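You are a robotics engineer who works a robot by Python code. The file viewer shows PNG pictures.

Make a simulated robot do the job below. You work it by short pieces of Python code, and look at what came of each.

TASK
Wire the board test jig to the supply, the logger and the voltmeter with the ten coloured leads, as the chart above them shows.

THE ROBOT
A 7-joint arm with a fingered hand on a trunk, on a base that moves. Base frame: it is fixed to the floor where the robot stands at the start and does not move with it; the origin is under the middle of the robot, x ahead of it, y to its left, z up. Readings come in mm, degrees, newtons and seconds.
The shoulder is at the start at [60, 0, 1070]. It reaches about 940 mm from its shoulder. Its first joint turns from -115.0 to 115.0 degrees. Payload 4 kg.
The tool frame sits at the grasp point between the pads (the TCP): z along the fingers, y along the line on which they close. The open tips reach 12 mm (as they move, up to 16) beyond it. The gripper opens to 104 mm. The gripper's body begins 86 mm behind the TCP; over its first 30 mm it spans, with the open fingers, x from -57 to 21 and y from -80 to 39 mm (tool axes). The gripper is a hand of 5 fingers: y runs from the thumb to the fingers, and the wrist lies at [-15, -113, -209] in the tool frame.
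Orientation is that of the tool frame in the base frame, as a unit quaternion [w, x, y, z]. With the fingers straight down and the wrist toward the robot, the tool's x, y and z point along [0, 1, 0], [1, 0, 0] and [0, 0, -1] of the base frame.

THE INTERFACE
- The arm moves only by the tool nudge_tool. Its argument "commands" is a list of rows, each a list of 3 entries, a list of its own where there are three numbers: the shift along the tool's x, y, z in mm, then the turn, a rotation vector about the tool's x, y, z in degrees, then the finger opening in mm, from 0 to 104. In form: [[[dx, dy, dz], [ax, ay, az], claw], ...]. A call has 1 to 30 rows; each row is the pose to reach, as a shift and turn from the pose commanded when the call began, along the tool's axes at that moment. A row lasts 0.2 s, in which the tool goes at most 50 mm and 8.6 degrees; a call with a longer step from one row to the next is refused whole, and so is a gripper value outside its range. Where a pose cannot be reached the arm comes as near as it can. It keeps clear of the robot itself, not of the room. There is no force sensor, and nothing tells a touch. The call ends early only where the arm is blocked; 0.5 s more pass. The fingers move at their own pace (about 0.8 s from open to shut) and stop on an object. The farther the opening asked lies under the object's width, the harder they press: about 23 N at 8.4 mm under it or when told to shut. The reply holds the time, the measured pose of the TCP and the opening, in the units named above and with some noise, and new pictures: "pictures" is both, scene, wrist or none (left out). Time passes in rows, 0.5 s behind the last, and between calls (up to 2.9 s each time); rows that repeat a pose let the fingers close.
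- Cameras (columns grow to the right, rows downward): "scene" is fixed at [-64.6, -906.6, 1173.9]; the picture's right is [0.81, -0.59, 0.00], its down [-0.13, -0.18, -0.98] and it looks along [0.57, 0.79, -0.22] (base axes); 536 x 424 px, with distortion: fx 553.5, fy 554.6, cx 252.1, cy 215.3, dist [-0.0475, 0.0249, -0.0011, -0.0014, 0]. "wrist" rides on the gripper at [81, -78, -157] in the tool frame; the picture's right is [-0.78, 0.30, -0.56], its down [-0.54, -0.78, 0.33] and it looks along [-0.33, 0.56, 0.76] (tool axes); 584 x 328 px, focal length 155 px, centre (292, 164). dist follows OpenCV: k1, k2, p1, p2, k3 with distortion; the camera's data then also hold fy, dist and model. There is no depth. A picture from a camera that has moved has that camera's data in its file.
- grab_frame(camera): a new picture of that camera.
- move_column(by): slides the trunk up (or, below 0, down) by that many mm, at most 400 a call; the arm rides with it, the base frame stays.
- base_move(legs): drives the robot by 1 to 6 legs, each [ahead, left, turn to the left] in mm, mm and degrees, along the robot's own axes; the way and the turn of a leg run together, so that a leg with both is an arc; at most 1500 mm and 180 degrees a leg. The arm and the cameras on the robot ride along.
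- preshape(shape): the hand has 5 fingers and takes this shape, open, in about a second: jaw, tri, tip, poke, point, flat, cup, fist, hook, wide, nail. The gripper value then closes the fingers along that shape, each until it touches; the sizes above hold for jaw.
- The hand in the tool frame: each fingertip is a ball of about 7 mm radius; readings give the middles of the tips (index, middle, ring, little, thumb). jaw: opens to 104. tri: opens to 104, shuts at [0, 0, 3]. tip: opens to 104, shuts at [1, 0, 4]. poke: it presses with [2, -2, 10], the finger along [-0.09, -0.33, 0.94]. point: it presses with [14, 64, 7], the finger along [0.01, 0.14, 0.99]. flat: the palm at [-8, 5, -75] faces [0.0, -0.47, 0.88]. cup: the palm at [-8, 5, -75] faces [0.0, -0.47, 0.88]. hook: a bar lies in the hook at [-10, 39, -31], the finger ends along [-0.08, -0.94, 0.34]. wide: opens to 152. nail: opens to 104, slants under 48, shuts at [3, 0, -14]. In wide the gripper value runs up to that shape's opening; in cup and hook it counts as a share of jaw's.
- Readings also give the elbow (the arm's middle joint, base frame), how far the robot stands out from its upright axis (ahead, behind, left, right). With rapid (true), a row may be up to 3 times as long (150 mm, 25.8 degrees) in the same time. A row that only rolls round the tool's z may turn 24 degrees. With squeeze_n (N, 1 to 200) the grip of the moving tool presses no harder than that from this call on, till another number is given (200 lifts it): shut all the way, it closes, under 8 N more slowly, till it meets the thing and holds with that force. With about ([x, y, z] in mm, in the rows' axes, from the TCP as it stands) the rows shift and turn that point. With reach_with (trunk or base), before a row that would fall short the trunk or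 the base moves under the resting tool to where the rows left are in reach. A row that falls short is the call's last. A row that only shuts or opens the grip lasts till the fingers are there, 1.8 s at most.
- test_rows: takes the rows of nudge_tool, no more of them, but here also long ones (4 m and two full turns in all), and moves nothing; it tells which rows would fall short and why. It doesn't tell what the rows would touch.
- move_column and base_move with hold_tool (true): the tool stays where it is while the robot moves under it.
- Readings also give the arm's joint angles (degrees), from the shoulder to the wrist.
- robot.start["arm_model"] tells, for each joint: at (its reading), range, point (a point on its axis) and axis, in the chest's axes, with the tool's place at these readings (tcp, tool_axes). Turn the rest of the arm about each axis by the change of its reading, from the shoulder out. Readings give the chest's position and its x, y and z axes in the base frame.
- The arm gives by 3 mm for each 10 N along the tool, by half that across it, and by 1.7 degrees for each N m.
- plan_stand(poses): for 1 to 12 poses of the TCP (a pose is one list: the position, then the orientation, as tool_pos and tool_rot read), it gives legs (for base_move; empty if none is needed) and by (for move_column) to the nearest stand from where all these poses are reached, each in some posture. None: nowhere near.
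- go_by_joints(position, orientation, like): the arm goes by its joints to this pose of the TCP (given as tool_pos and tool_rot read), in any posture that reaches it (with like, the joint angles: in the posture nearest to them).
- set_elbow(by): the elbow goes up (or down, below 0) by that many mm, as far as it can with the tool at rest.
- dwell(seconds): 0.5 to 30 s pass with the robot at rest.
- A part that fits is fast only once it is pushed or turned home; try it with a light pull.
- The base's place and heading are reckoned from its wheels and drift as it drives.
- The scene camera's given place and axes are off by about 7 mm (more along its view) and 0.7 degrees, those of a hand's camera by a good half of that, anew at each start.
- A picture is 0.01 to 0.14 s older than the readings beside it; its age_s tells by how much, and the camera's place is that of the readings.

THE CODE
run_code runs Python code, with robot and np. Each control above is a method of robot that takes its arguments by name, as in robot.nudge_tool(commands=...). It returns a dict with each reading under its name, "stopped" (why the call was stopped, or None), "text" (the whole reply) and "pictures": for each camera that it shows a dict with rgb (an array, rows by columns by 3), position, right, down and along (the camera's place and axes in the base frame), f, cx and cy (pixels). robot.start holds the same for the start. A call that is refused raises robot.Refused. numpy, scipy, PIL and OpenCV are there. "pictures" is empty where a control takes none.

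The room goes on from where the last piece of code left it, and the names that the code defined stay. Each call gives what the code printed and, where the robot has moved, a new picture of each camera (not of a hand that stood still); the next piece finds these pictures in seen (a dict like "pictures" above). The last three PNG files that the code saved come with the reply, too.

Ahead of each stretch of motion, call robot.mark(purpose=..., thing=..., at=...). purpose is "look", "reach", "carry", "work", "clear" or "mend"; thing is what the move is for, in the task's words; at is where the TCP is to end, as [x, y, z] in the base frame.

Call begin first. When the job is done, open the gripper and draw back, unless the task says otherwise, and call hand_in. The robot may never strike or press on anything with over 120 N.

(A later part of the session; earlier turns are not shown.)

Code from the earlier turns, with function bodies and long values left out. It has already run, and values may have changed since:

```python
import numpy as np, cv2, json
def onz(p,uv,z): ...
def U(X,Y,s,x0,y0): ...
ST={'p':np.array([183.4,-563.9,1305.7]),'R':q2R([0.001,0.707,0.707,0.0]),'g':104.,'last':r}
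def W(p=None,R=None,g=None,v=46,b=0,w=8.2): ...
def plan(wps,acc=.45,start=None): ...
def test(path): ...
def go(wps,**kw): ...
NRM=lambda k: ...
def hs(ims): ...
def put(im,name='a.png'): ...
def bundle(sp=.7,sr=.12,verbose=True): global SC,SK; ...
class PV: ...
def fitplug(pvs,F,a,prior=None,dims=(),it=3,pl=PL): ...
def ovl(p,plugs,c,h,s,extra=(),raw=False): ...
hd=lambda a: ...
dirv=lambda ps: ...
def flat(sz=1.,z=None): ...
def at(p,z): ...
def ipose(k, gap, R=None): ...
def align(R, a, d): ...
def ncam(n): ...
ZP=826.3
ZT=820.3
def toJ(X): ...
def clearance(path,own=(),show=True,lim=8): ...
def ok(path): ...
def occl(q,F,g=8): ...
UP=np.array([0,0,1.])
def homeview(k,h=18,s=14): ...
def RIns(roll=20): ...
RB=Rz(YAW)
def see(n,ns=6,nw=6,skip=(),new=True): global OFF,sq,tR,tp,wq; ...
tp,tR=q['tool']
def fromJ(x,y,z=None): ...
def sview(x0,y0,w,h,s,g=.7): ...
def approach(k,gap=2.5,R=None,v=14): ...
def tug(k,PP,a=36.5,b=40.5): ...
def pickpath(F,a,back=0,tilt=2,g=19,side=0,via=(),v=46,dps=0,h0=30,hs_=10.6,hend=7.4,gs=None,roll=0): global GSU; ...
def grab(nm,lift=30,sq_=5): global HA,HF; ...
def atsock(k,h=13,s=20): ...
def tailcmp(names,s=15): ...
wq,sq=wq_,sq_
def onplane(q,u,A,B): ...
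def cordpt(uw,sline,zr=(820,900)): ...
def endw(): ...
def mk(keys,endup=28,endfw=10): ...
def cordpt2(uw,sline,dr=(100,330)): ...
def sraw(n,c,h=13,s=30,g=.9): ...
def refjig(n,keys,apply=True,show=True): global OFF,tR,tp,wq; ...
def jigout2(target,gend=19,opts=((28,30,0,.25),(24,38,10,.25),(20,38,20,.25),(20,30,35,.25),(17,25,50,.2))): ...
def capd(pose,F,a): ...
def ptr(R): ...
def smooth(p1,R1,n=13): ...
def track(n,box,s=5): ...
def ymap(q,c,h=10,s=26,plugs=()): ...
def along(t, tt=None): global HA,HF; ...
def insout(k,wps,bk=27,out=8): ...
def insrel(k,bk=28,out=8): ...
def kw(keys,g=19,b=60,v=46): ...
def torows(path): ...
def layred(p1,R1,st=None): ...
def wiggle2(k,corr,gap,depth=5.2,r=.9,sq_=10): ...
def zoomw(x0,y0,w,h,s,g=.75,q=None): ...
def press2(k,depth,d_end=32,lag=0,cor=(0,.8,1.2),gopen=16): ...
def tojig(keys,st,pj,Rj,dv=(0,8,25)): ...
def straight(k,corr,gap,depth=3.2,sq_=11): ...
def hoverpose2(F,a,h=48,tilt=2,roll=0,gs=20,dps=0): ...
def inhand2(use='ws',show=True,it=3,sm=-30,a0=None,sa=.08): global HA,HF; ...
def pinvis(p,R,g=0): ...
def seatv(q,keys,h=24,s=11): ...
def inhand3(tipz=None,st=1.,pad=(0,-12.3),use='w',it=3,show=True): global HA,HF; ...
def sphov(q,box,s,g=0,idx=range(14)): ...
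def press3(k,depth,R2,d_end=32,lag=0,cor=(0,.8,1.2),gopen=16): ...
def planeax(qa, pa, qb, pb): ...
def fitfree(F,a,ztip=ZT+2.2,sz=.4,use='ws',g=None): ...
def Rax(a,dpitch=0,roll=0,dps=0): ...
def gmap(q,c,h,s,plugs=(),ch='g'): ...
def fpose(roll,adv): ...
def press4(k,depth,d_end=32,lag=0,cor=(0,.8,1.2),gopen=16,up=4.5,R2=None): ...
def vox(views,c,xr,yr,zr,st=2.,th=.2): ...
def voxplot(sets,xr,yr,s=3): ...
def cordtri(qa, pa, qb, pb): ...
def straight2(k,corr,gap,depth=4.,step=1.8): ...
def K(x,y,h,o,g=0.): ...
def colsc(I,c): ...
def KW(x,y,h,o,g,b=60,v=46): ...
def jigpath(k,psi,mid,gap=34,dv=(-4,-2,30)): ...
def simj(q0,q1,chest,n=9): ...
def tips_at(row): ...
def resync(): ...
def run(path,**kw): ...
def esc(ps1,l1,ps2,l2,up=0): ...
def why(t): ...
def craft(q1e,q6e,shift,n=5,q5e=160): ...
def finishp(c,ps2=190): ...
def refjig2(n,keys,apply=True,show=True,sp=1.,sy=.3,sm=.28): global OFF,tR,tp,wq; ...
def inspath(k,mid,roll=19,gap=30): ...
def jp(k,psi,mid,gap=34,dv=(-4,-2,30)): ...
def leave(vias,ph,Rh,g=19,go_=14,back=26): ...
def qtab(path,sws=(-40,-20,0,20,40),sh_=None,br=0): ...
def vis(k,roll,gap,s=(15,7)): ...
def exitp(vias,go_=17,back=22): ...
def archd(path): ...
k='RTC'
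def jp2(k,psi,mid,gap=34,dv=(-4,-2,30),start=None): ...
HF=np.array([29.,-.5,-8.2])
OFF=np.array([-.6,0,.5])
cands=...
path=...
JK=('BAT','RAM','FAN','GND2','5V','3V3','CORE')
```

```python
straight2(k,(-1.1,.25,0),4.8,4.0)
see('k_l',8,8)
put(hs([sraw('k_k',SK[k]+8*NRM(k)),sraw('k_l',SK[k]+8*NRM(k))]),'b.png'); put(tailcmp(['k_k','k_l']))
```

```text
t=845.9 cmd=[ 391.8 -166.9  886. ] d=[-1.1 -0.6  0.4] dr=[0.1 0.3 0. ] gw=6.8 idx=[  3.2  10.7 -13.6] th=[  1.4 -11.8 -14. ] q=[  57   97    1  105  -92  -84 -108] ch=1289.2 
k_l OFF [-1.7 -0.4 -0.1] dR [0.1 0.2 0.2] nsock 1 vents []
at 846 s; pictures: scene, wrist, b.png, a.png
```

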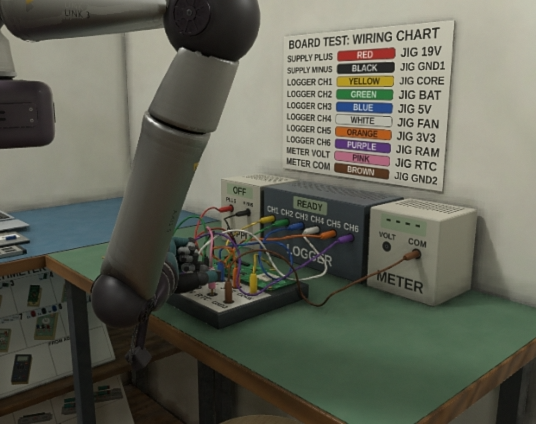

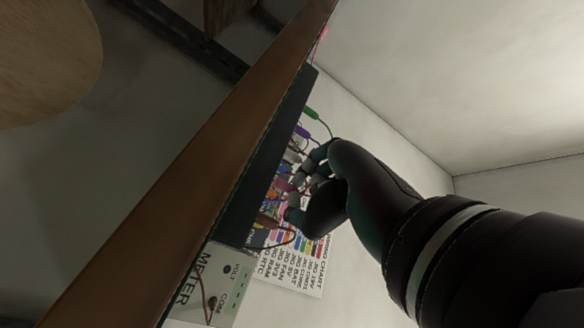

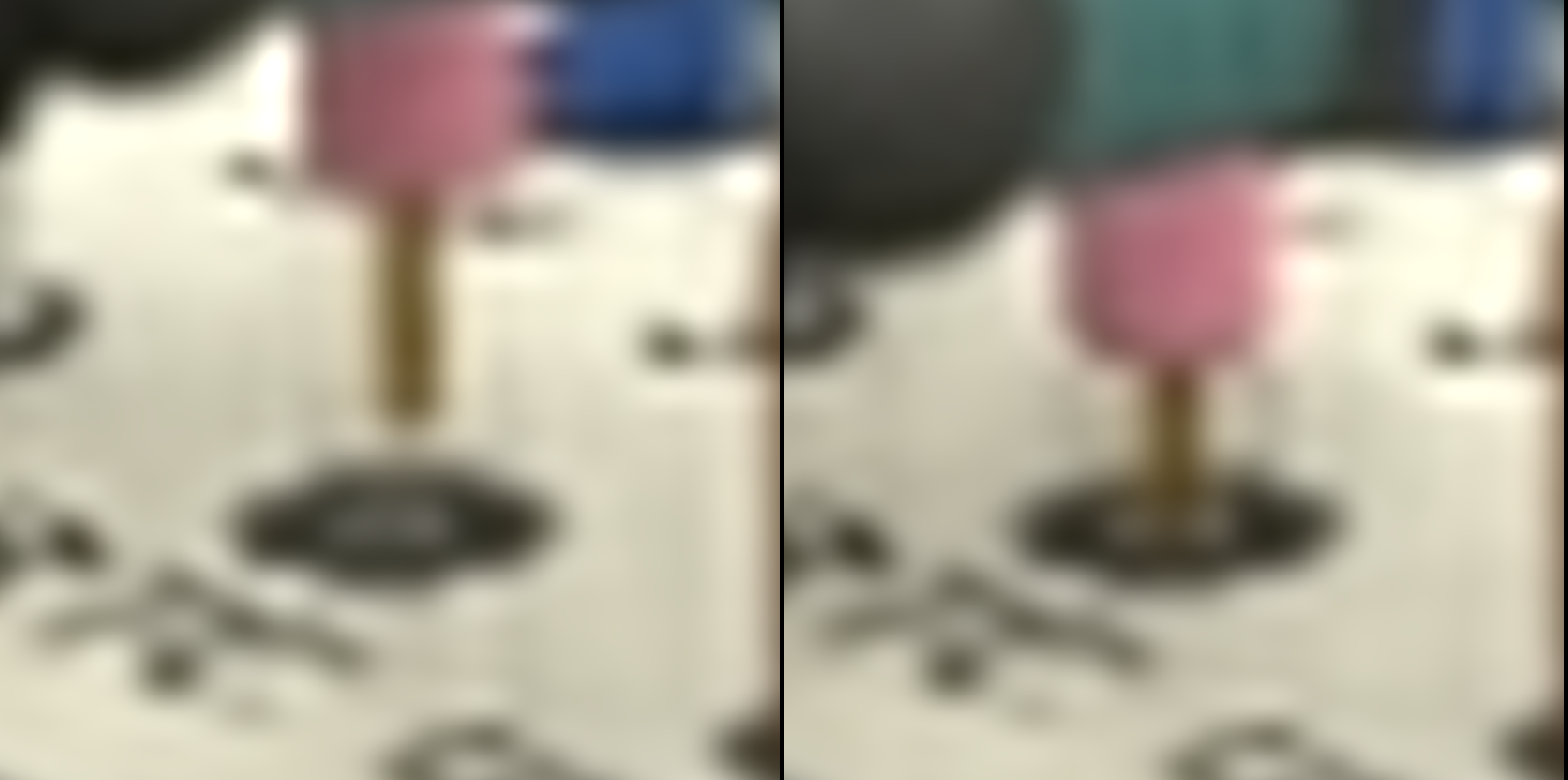

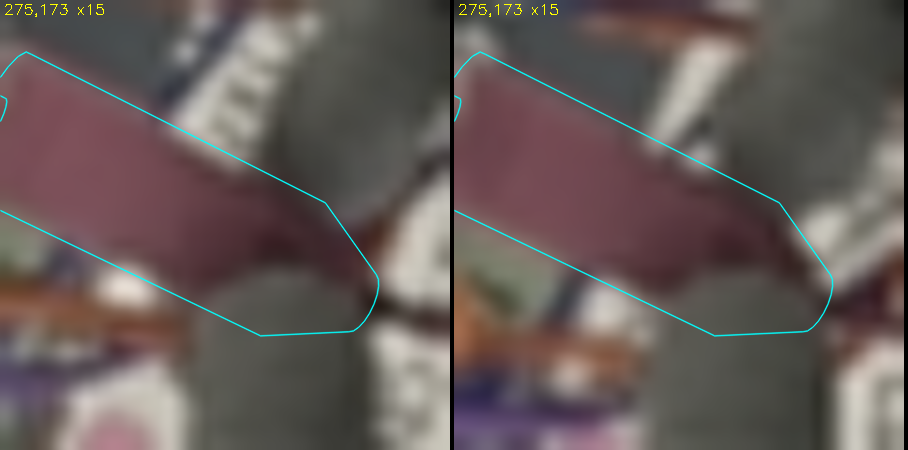

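```python
n=NRM(k); R=ST['R']; p0=ST['p'].copy(); HF=HF+[0,0,-.5]
run([(p0-n*2.3,R,0.),(p0-n*4.7,R,0.)])
PP=press2(k,8.5,d_end=30.5,lag=.4,cor=(0,0,0),gopen=14)
see('k_p',8,6)
put(hs([sraw('k_p',SK[k]+12*NRM(k),17,22),homeview(k,18,20)]),'b.png'); put(zoomw(240,130,110,110,7))
```

```text
t=846.8 cmd=[ 391.8 -166.9  881.3] d=[ 1.6 -0.5  0.3] dr=[ 0.2  0.4 -0.1] gw=6.9 idx=[  4.6   9.9 -13.9] th=[  1.4 -11.8 -14. ] q=[  58   98    1  104  -92  -84 -108] ch=1289.4 
t=850.9 cmd=[ 396.9 -167.2  879.1] d=[-0.6 -0.1  5.3] dr=[0.2 0.  0. ] gw=0.0 idx=[  4.4   2.  -14.6] th=[  2.7  -9.3 -16. ] q=[  57   98    2  104  -92  -83 -107] ch=1290.4 
padh 36.1 [ 0.2  1.8 36.8]
k_p OFF [-1.  -0.2  4.6] dR [0.2 0.  0.2] nsock 1 vents []
at 851 s; pictures: scene, wrist, b.png, a.png
```

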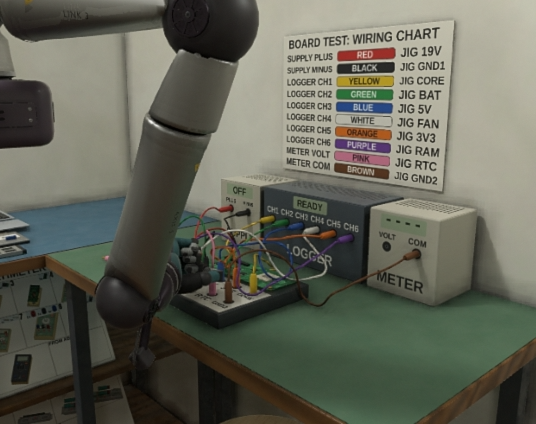

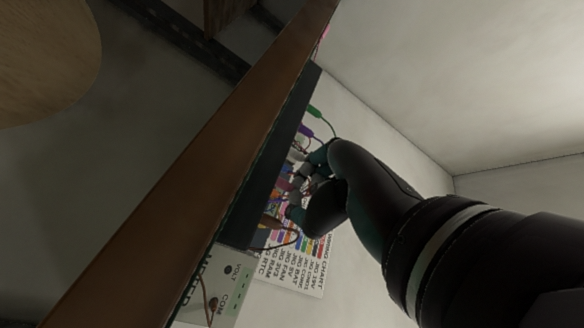

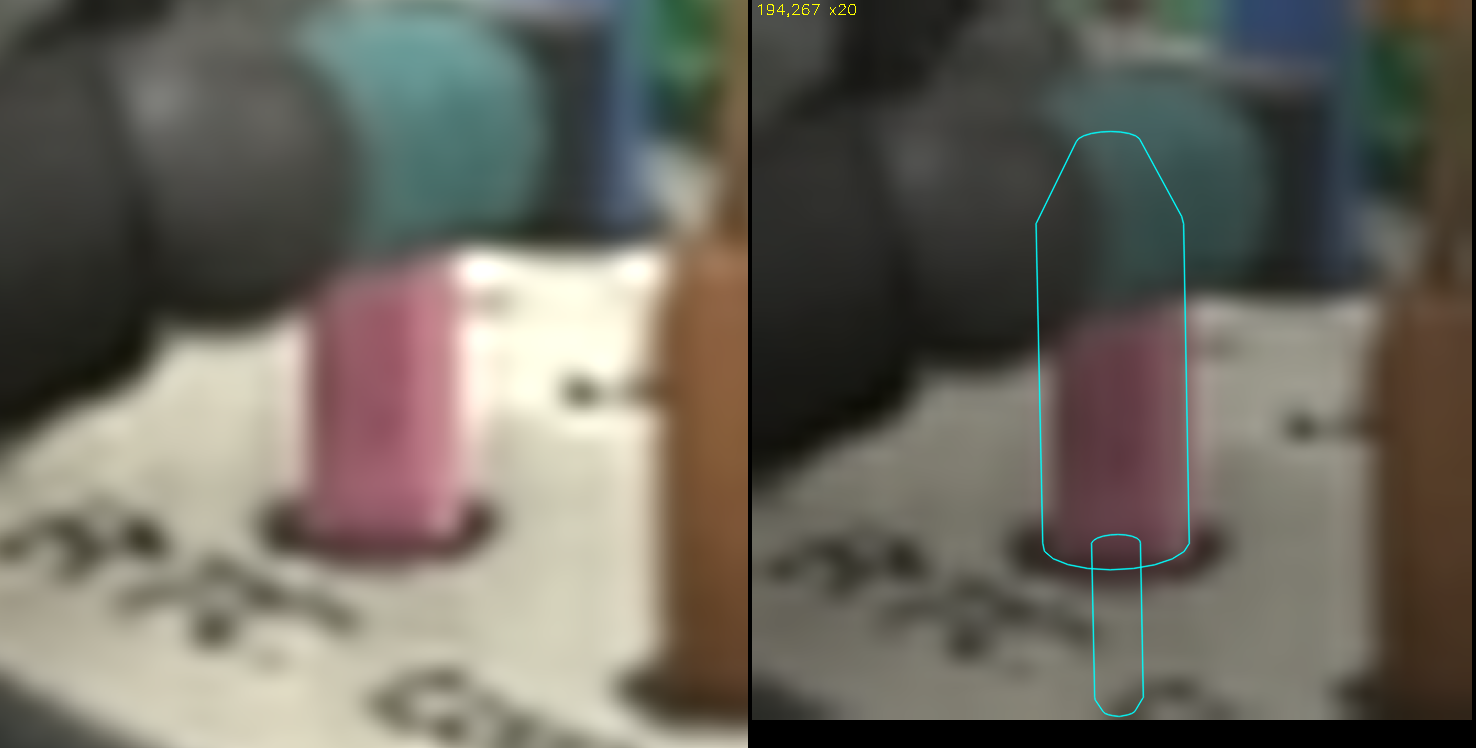

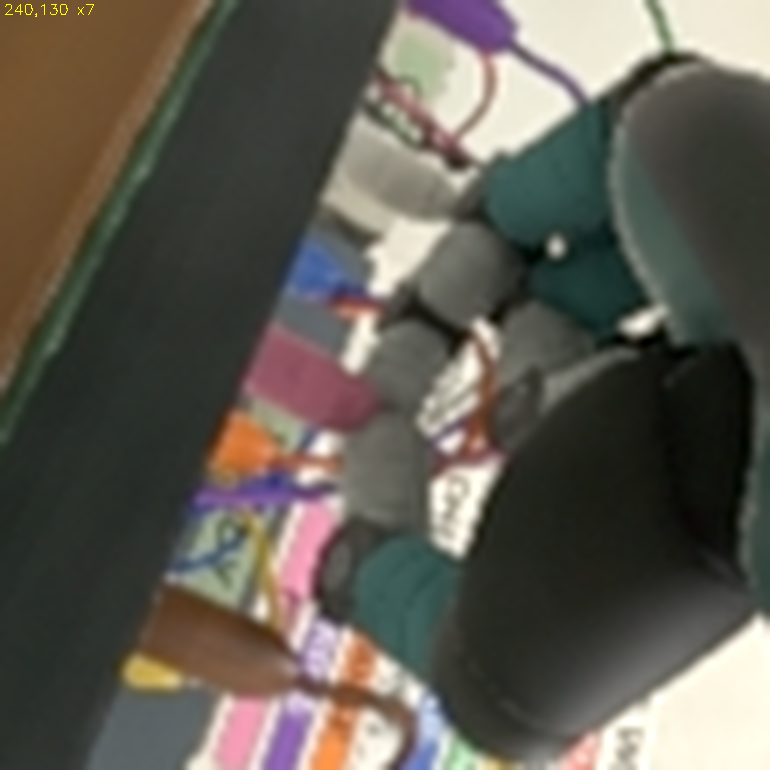

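```python
tug(k,PP,36.5,40.5)
see('k_t',6,3); put(homeview(k,18,16),'c.png')
R=ST['R']; p0=ST['p'].copy()
cands=[exitp(v_,go_=14,back=22) for v_ in ([(-80,-42,135,(182,-68,0)),(-72,70,215,(172,-22,0))],[(-78,-44,150,(183,-60,0)),(-68,70,220,(174,-15,0))])]
for ex in cands:
    t_=test(ex); print(len(ex),why(t_),archd(ex))
    if t_.startswith('every'): break
else: raise RuntimeError('reach')
robot.mark(purpose='reach',thing='pink lead, second plug',at=[float(v) for v in fromJ(-70,300,ZT+10)])
run(ex)
see('m_a',8,8)
put(zoomw(170,60,160,200,5),'a.png'); put(sview(80,200,200,110,8),'b.png')
```

```text
t=851.9 cmd=[ 396.9 -167.2  889.1] d=[ 1.1 -0.8  1.1] dr=[0.2 0.2 0. ] gw=0.0 idx=[  4.5   3.1 -13.6] th=[  2.8 -11.2 -15.7] q=[  57   97    2  105  -92  -83 -107] ch=1289.1 
pads after pull 41.9
k_t OFF [-0.1 -0.1 -0.4] dR [0.1 0.2 0.1] nsock 1 vents []
12 OK [1, 5, 18, 23, 34, 38, 47, 54, 58, 66, 75, 79]
t=855.5 cmd=[ 358.3  -59.7 1022.9] d=[-0.7 -0.1  0.1] dr=[-0.2 -0.2  0. ] gw=18.8 idx=[  2.9  16.8 -14. ] th=[  2.3 -17.3 -14.7] q=[ 30  37  15 141 -75 -33 -34] ch=1288.7 
m_a OFF [-1.2  0.5 -0.1] dR [-0.2 -0.   0.2] nsock 0 vents []
at 856 s; pictures: scene, wrist, c.png, a.png, b.png
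```

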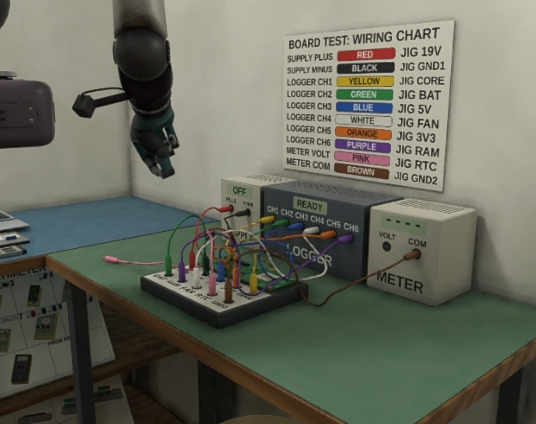

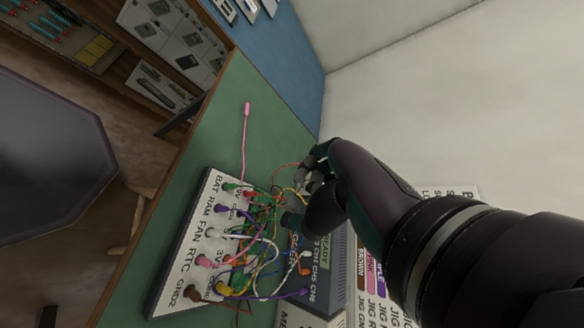

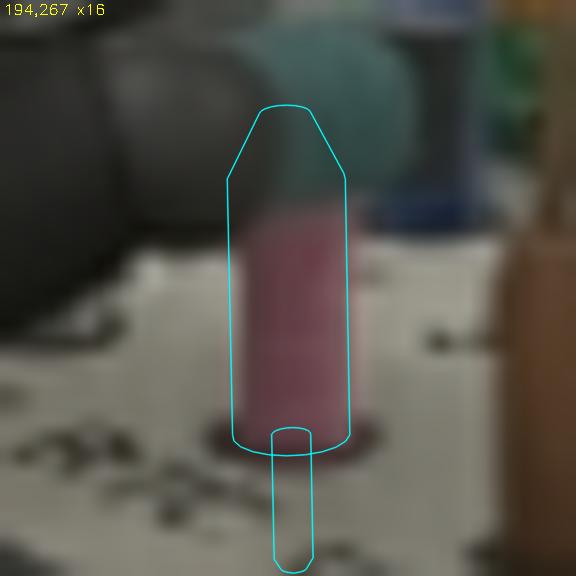

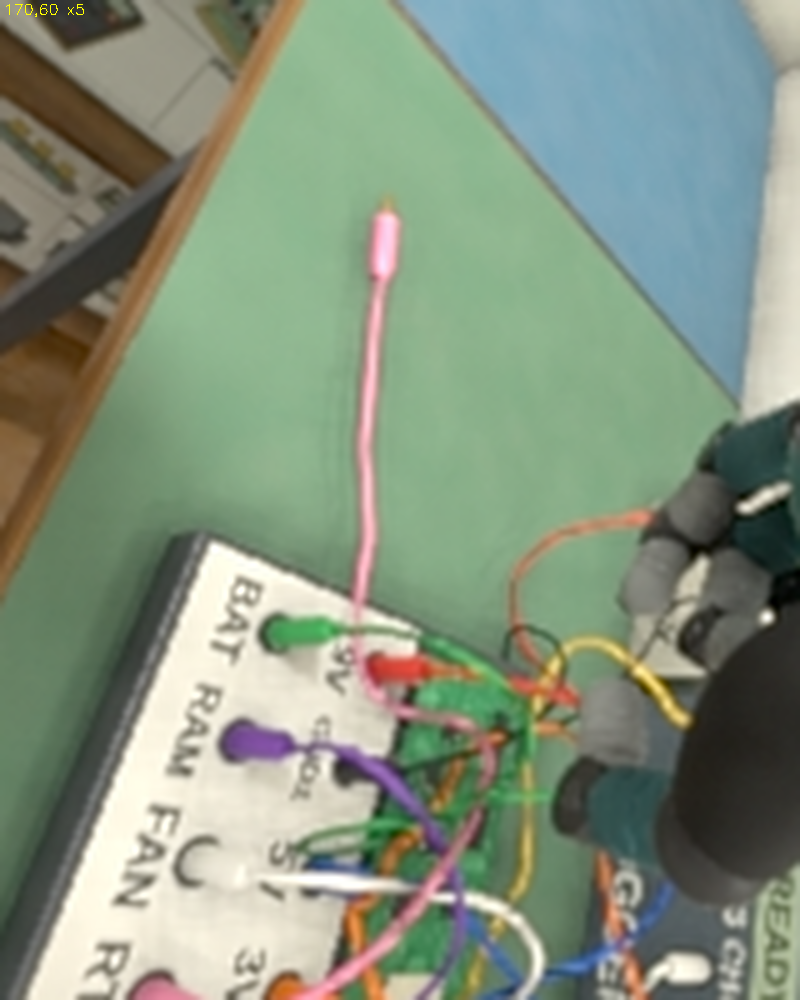

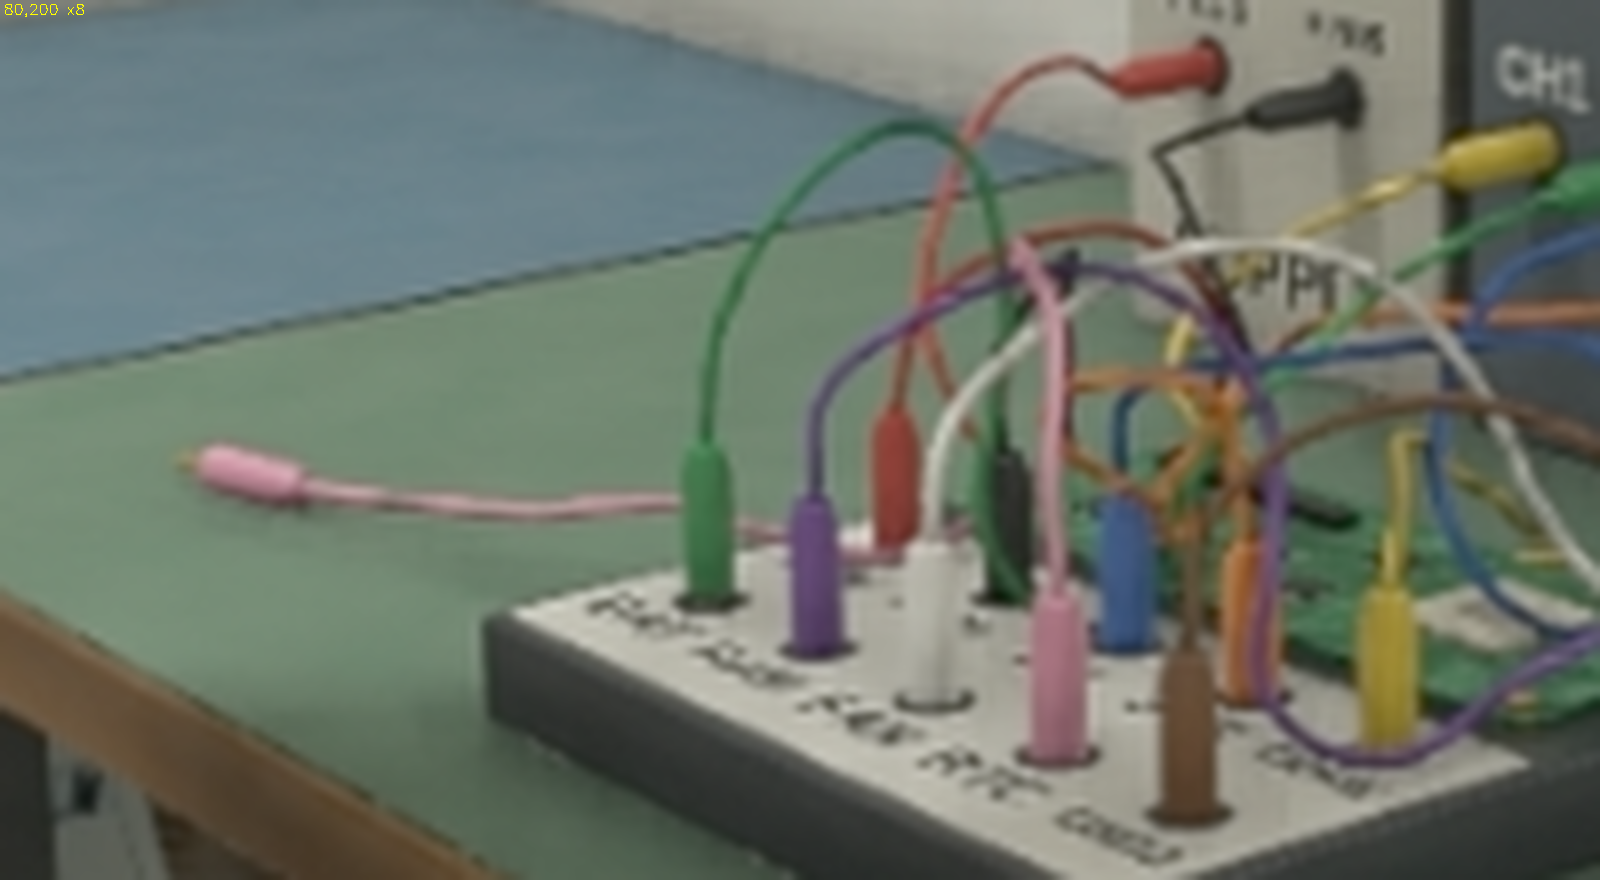

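```python
F=onz(wq,U(386,220,5,170,60),ZP); T_=onz(wq,U(381,277,5,170,60),ZP); a=(F-T_)/np.linalg.norm(F-T_); print(toJ(F),hd(a),np.linalg.norm(F-T_))
Fs=onz(sq,U(205,464,8,80,200),ZP); Ts=onz(sq,U(305,486,8,80,200),ZP); print(toJ(Fs),toJ(Ts),hd(Fs-Ts))
Fm,am=fitfree(F,a,ztip=ZT+5.5,sz=1.5)
put(hs([ovl(wq,[(Fm,am)],Fm-10*am,16,20),ovl(sq,[(Fm,am)],Fm-10*am,16,20)]))
```

```text
[-62.14 312.55 -19.75] 110.30237748178635 33.265808172274255
[-60.16 318.22 -19.75] [-49.54 283.18 -19.75] 112.65319989229346
F [-60.6 313.3 -20.2] hd 107.4 pitch -2.5 [0.52 0.88 0.5  0.49 0.41] [6.6, 8.0]
at 856 s; pictures: a.png
```

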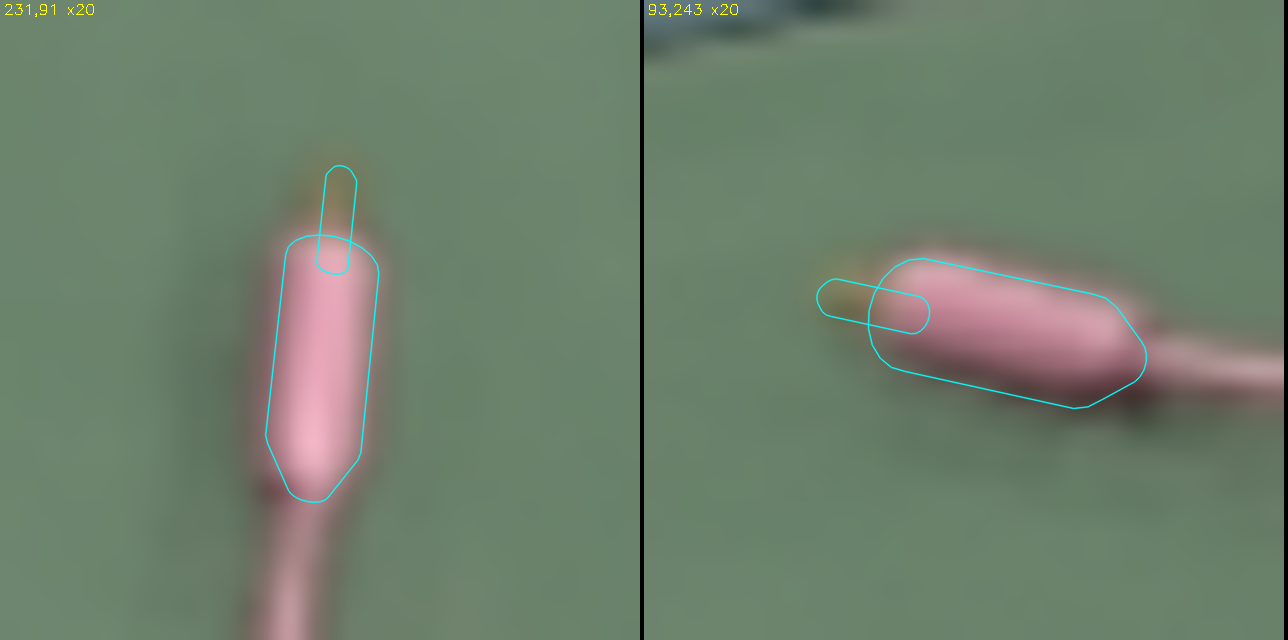

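```python
Fm=at(Fm,ZP); am=dirv(109.)
ph,Rh=hoverpose2(Fm,am,h=40,tilt=8,roll=-3,gs=29)
path=plan([KW(-58,220,165,(135,2,0),19,b=60,v=40),W(ph+UP*25,Rh,19,v=34,b=20),W(ph,Rh,19,v=16)]); print(len(path),why(test(path)),archd(path)); ok(path)
robot.mark(purpose='reach',thing='pink lead, second plug',at=[float(v) for v in ph])
run(path)
see('m_h',6,8)
o=fitplug([PV(wq,Fm,am,occl(wq,Fm,ST['g']))],Fm,am,flat(.3),it=3); Fm,am=o[:2]; print(toJ(Fm).round(1),round(hd(am),1),o[4])
put(ovl(wq,[(Fm,am)],Fm-15*am,32,13))
```

```text
12 OK [78, 71, 68, 77, 92, 108, 122, 127, 134, 137, 134, 132]
t=858.5 cmd=[344.9 157.2 843.5] d=[0.1 1.6 0.1] dr=[-0.   0.2 -0. ] gw=18.9 idx=[  2.9  16.8 -14. ] th=[  2.3 -17.3 -14.7] q=[-16  77  23 118  17 -51 -17] ch=1290.1 
m_h OFF [-1.2  1.8  1. ] dR [-0.1  0.1  0.2] nsock 0 vents []
[-58.8 313.5 -19.7] 108.5 [12.1]
at 859 s; pictures: scene, wrist, a.png
```

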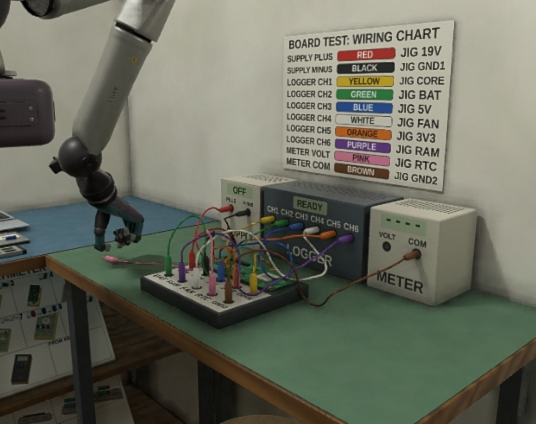

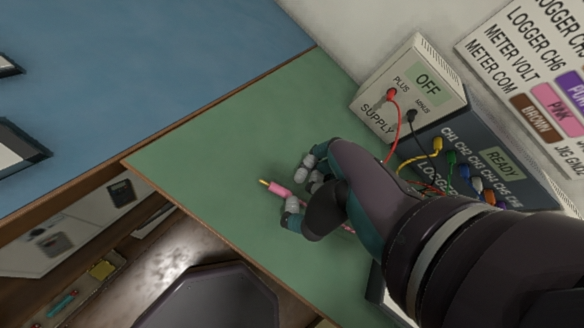

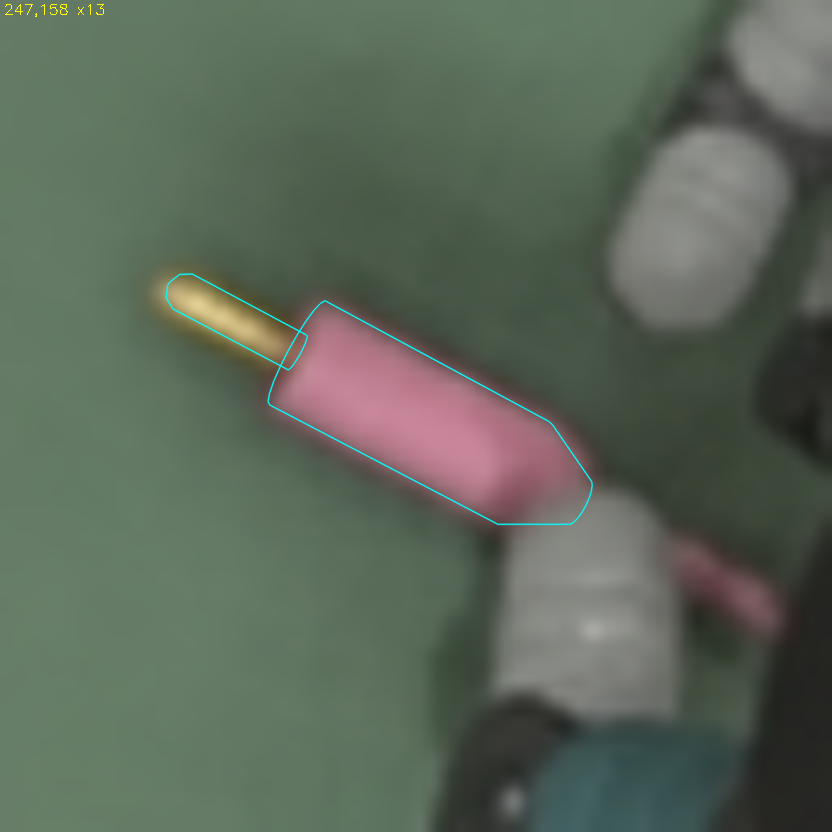

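```python
k='VOLT'
pick=pickpath(Fm,am,back=0,tilt=8,roll=-3,g=19,hend=7.0,gs=23,h0=24); print(len(pick),why(test(pick)))
HF=np.array([26.,-.3,-9.3]); HA=np.array([.992,0,.125]); OFFs=OFF.copy(); OFF=np.array([.5,0,.5])
st=dict(p=pick[-1][0]+UP*30,R=pick[-1][1],g=0.)
def vpath(mid,roll,start=None,gap=30):
    Ri=align(RIns(roll),HA,-NRM(k)); pi=ipose(k,gap,Ri)-OFF
    w=[KW(*m,0,b=80,v=36) for m in mid]; w[0]['v']=28; w[0]['b']=60
    return plan(w+[W(pi+UP*45+NRM(k)*8,Ri,0,v=30,b=28),W(pi,Ri,0,v=14)],start=start)
MIDS=[[(-35,200,250,(90,25,0)),(15,30,420,(45,40,0)),(120,-150,300,(15,22,20))],
      [(-30,210,250,(80,25,0)),(30,40,420,(30,42,5)),(125,-140,300,(10,22,25))],
      [(-30,210,250,(80,20,10)),(30,40,410,(30,35,20)),(125,-140,300,(10,18,32))]]
for mid in MIDS:
  for roll in (33,19):
    path=vpath(mid,roll,st); Ri=path[-1][1]; ext=[(st['p'],st['R'],0.)]+path+[(ipose(k,g_,Ri)-OFF,Ri,0.) for g_ in (-10,)]
    t_=test(ext); print(roll,len(ext),t_[:160].replace('\n',' '))
    if mid is MIDS[0]: clearance(ext[2:],lim=15)
qtab(vpath(MIDS[1],33,st)[::3]+[(ipose(k,-8,align(RIns(33),HA,-NRM(k))),align(RIns(33),HA,-NRM(k)),0)],br=1)
OFF=OFFs
```

```text
4 OK
33 34 every row is in reach fingertips at the last pose, as now bent (base frame): [[642.0, -299.0, 916.0], [623.0, -266.0, 931.0], [605.0, -262.0, 934.0], [593.0, -2
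32 rows; near: {'instr': (7.8, 31, (84, -83, -164)), 'CH6': (10.7, 31, (4, -40, -66))}
19 34 every row is in reach fingertips at the last pose, as now bent (base frame): [[642.0, -302.0, 912.0], [623.0, -273.0, 935.0], [606.0, -270.0, 940.0], [594.0, -2
32 rows; near: {'instr': (14.7, 31, (13, 24, -66))}
33 33 every row is in reach fingertips at the last pose, as now bent (base frame): [[642.0, -299.0, 916.0], [623.0, -266.0, 931.0], [605.0, -262.0, 934.0], [593.0, -2
19 33 every row is in reach fingertips at the last pose, as now bent (base frame): [[642.0, -302.0, 912.0], [623.0, -273.0, 935.0], [606.0, -270.0, 940.0], [594.0, -2
33 33 every row is in reach fingertips at the last pose, as now bent (base frame): [[642.0, -299.0, 916.0], [623.0, -266.0, 931.0], [605.0, -262.0, 934.0], [593.0, -2
19 33 every row is in reach fingertips at the last pose, as now bent (base frame): [[642.0, -302.0, 912.0], [623.0, -273.0, 935.0], [606.0, -270.0, 940.0], [594.0, -2
0 (107, 9, -3) -76 -29 -5 -44 67 | -59 -15 2 -43 42 | -41 0 9 -45 18 | -23 15 15 -49 -4 | -7 29 18 -54 -25
1 (97, 15, -1) -75 -34 -8 -47 76 | -57 -18 0 -45 51 | -37 0 9 -47 26 | -16 18 16 -51 2 | 1 34 20 -57 -18
2 (87, 21, 0) -77 -44 -14 -46 86 | -58 -25 -2 -43 60 | -32 0 10 -44 33 | -6 25 20 -49 8 | 12 44 26 -56 -13
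3 (71, 28, 2) -84 -60 -20 -39 98 | -64 -39 -1 -35 67 | -26 0 18 -38 36 | 10 39 31 -46 10 | 30 60 38 -57 -9
4 (51, 35, 5) -93 -80 -21 -24 110 | -83 -65 17 -23 61 | -21 0 43 -33 26 | 40 65 52 -47 6 | 50 80 54 -63 -7
5 (30, 38, 8) -89 -86 -1 -7 98 | -82 -73 64 -19 24 | -15 0 71 -37 9 | 52 73 70 -54 0 | 59 86 66 -72 -6
6 (19, 30, 16) -61 -63 92 -12 8 | -43 -40 84 -30 6 | -8 0 78 -47 2 | 27 40 72 -65 -2 | 44 63 65 -81 -9
7 (12, 21, 24) -41 -48 114 -25 -12 | -25 -26 96 -41 -5 | -3 0 84 -57 -4 | 18 26 74 -73 -8 | 34 48 63 -89 -13
8 (10, 13, 30) -31 -39 118 -34 -18 | -17 -20 99 -48 -10 | -1 0 85 -63 -10 | 14 20 73 -78 -12 | 28 39 60 -91 -18
9 (10, 6, 33) -25 -34 121 -42 -23 | -13 -17 102 -54 -16 | 0 0 86 -67 -15 | 12 17 72 -80 -18 | 24 34 57 -92 -23
10 (10, 6, 33) -23 -33 123 -44 -23 | -12 -17 103 -55 -17 | 0 0 86 -67 -16 | 11 17 71 -79 -18 | 22 33 56 -90 -24
11 (10, 6, 33) -21 -34 128 -47 -31 | -11 -17 107 -56 -25 | 0 0 89 -67 -23 | 10 17 73 -78 -25 | 19 34 57 -88 -29
at 859 s; pictures: scene, wrist
```

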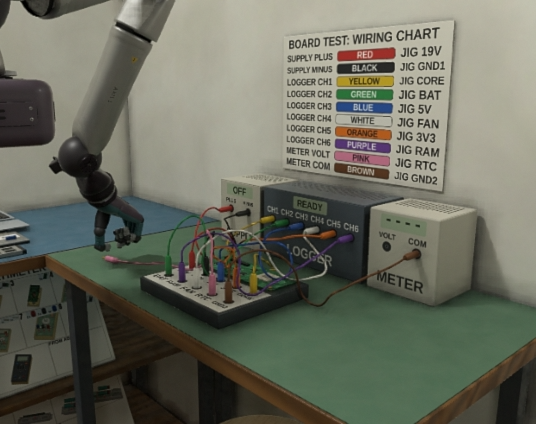

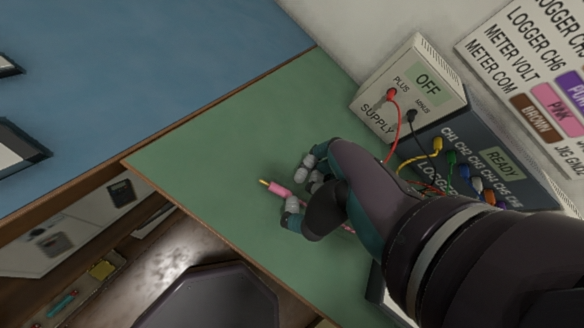

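```python
robot.mark(purpose='reach',thing='pink lead, second plug',at=[float(v) for v in pick[-1][0]])
run(pick)
robot.mark(purpose='carry',thing='pink plug to meter socket VOLT',at=[float(v) for v in SK['VOLT']])
grab('m_g')
inhand2(a0=np.array([.99,0,.12]))
```

```text
t=859.7 cmd=[346.8 160.2 811.1] d=[0.6 1.8 1. ] dr=[-0.2  0.3 -0. ] gw=19.0 idx=[  2.7  16.2 -14.1] th=[  2.3 -17.3 -14.7] q=[-17  82  22 114  16 -51 -16] ch=1290.2 
t=861.3 cmd=[346.8 160.2 811.1] d=[1.6 1.7 1.9] dr=[ 0.  -0.  -0.1] gw=10.3 idx=[  2.2  12.  -14.8] th=[  2.8 -12.6 -15.9] q=[-17  82  22 114  16 -52 -16] ch=1290.1 
t=863.7 cmd=[346.8 160.2 841.1] d=[ 0.1 -0.5  1.1] dr=[-0.2  0.  -0. ] gw=8.4 idx=[  3.   10.9 -12.4] th=[  2.2 -13.3 -15.8] q=[-17  77  23 118  18 -51 -17] ch=1290.1 
m_g OFF [-0.7 -0.2  1.3] dR [-0.   0.1  0.2] nsock 0 vents []
HF [25.53 -2.   -7.82] HA [ 0.98 -0.06  0.21] tip [40.17 -2.95 -4.67] at pads [  3.    -0.53 -12.68] sd [0.6  0.25 1.37 0.47 1.03] [9.8, 8.8]
at 864 s; pictures: scene, wrist, a.png
```

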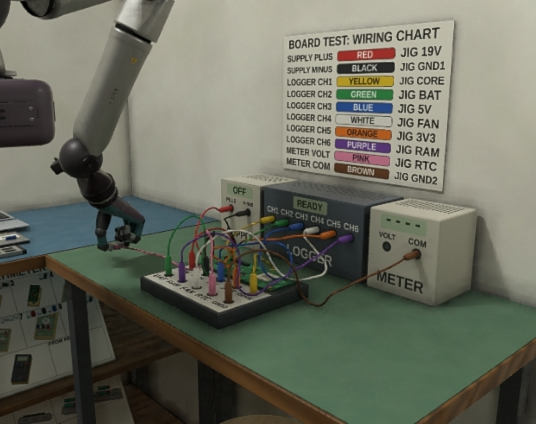

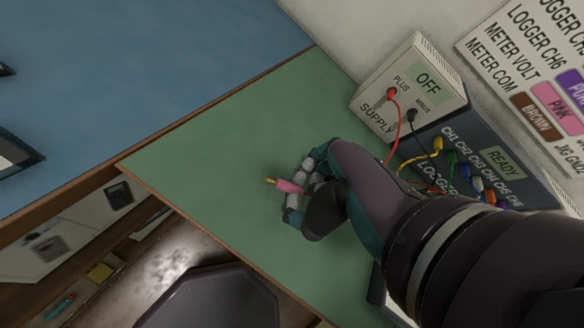

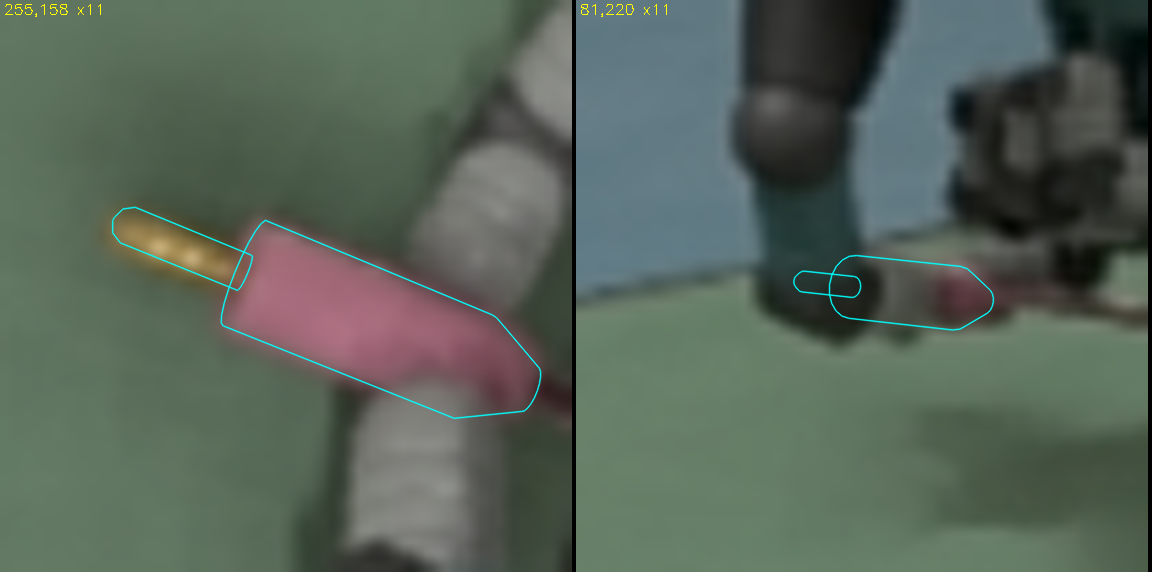

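```python
OFF=np.array([0,0,.5]); HF=np.array([25.7,-2.,-8.8]); HA=np.array([.988,-.06,.14]); HA/=np.linalg.norm(HA)
path=plan([KW(-32,205,240,(82,25,0),0,b=70,v=28),KW(25,20,420,(30,42,5),0,b=0,v=30)]); print(len(path)); ok(path)
run(path,squeeze_n=10)
see('m_u',8,6)
inhand2(a0=np.array([.99,0,.14]))
put(sview(130,20,260,300,3),'b.png')
```

```text
19
t=868.4 cmd=[ 459.   -97.1 1226.7] d=[0.7 1.9 1.5] dr=[-0.2  0.   0. ] gw=7.9 idx=[  2.8  10.8 -13.9] th=[  2.8 -13.5 -15.1] q=[ 27  -2  39 143  69 -31  10] ch=1290.0 
m_u OFF [-0.3  0.7  1.7] dR [-0.2 -0.   0.1] nsock 0 vents [(0, 800, -99, 8.1)]
HF [26.38 -1.75 -9.03] HA [ 0.99 -0.06  0.14] tip [41.21 -2.65 -6.98] at pads [  3.    -0.34 -12.26] sd [0.53 0.27 0.73 0.47 0.69] [18.9, 8.1]
at 869 s; pictures: scene, wrist, a.png, b.png
```

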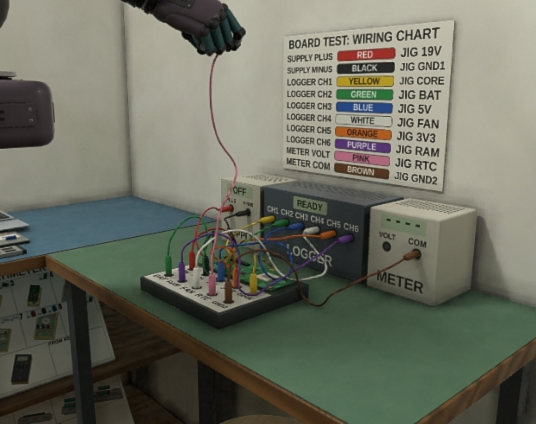

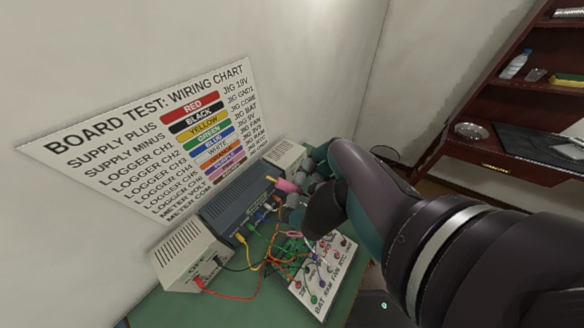

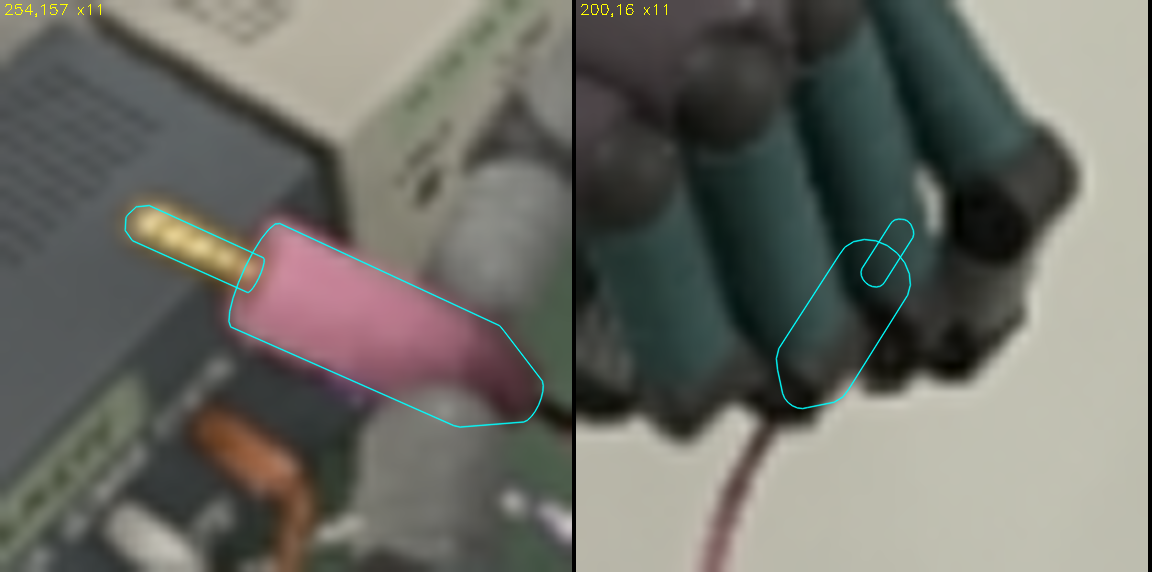

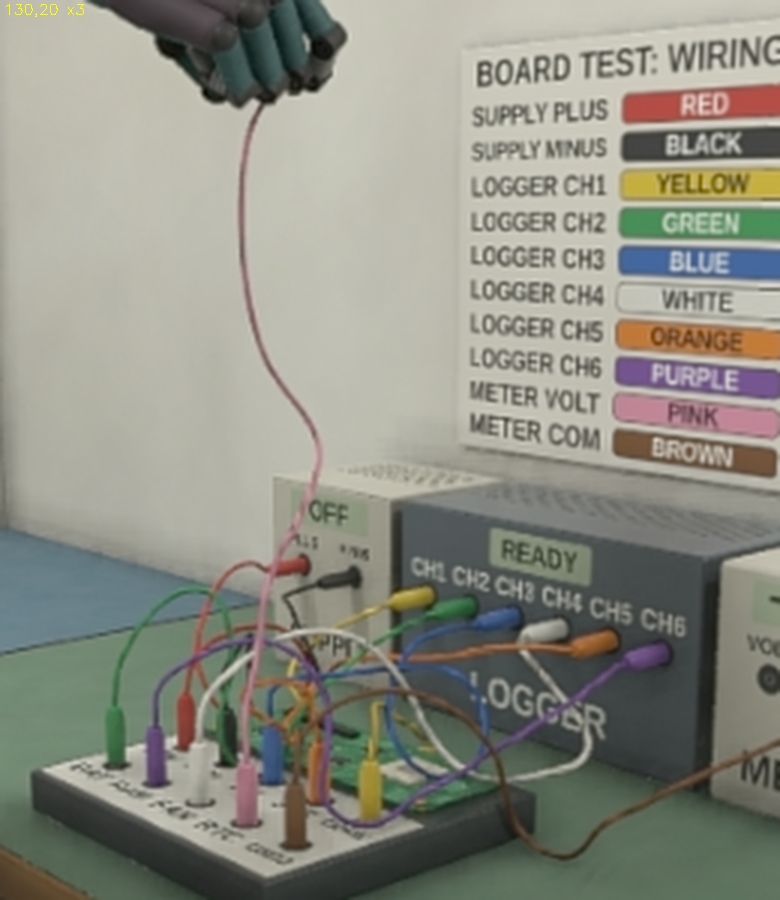

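```python
OFF=np.array([.5,.8,.5])
Ri=align(RIns(33),HA,-NRM(k)); pi=ipose(k,30,Ri)-OFF
path=plan([KW(125,-150,290,(10,22,25),0,b=80,v=36),W(pi+UP*45+NRM(k)*8,Ri,0,v=30,b=28),W(pi,Ri,0,v=14)])
ext=path+[(ipose(k,g_,Ri)-OFF,Ri,0.) for g_ in (10,-10)]; print(len(path),why(test(ext))); clearance(ext,lim=15); ok(ext)
robot.mark(purpose='carry',thing='pink plug to meter socket VOLT',at=[float(v) for v in pi])
run(path)
see('m_i',10,8)
inhand2(show=False)
F=tp+tR@HF; a=tR@HA
put(hs([ovl(wq,[(F,a)],F+10*a,40,9,[('pt',[SK['VOLT']],(255,0,0))]),ovl(sq,[(F,a)],F+15*a,24,15,[('pt',[SK['VOLT']],(255,0,0))])]))
put(ymap(sq,F+4*a,12,26,[(F,a)]),'b.png')
```

```text
17 OK
19 rows; near: {'instr': (11.0, 17, (84, -83, -164)), 'CH6': (10.4, 18, (4, -40, -66))}
t=872.5 cmd=[ 600.  -298.   894.1] d=[ 0.4 -0.9  1.1] dr=[-0.1  0.2  0.1] gw=8.2 idx=[  3.9  10.3 -14.2] th=[  2.8 -13.5 -15.1] q=[ 10  85  16  74  75 -79 -16] ch=1289.3 
m_i OFF [1.7 1.3 1.1] dR [-0.1  0.1  0.1] nsock 0 vents [(1, 800, -28, 2.2)]
HF [25.91 -1.24 -7.32] HA [ 0.98 -0.09  0.18] tip [40.6  -2.6  -4.59] at pads [  3.     0.87 -11.58] sd [0.32 0.74 0.45 0.69 0.46] [8.6, 6.5]
at 873 s; pictures: scene, wrist, a.png, b.png
```

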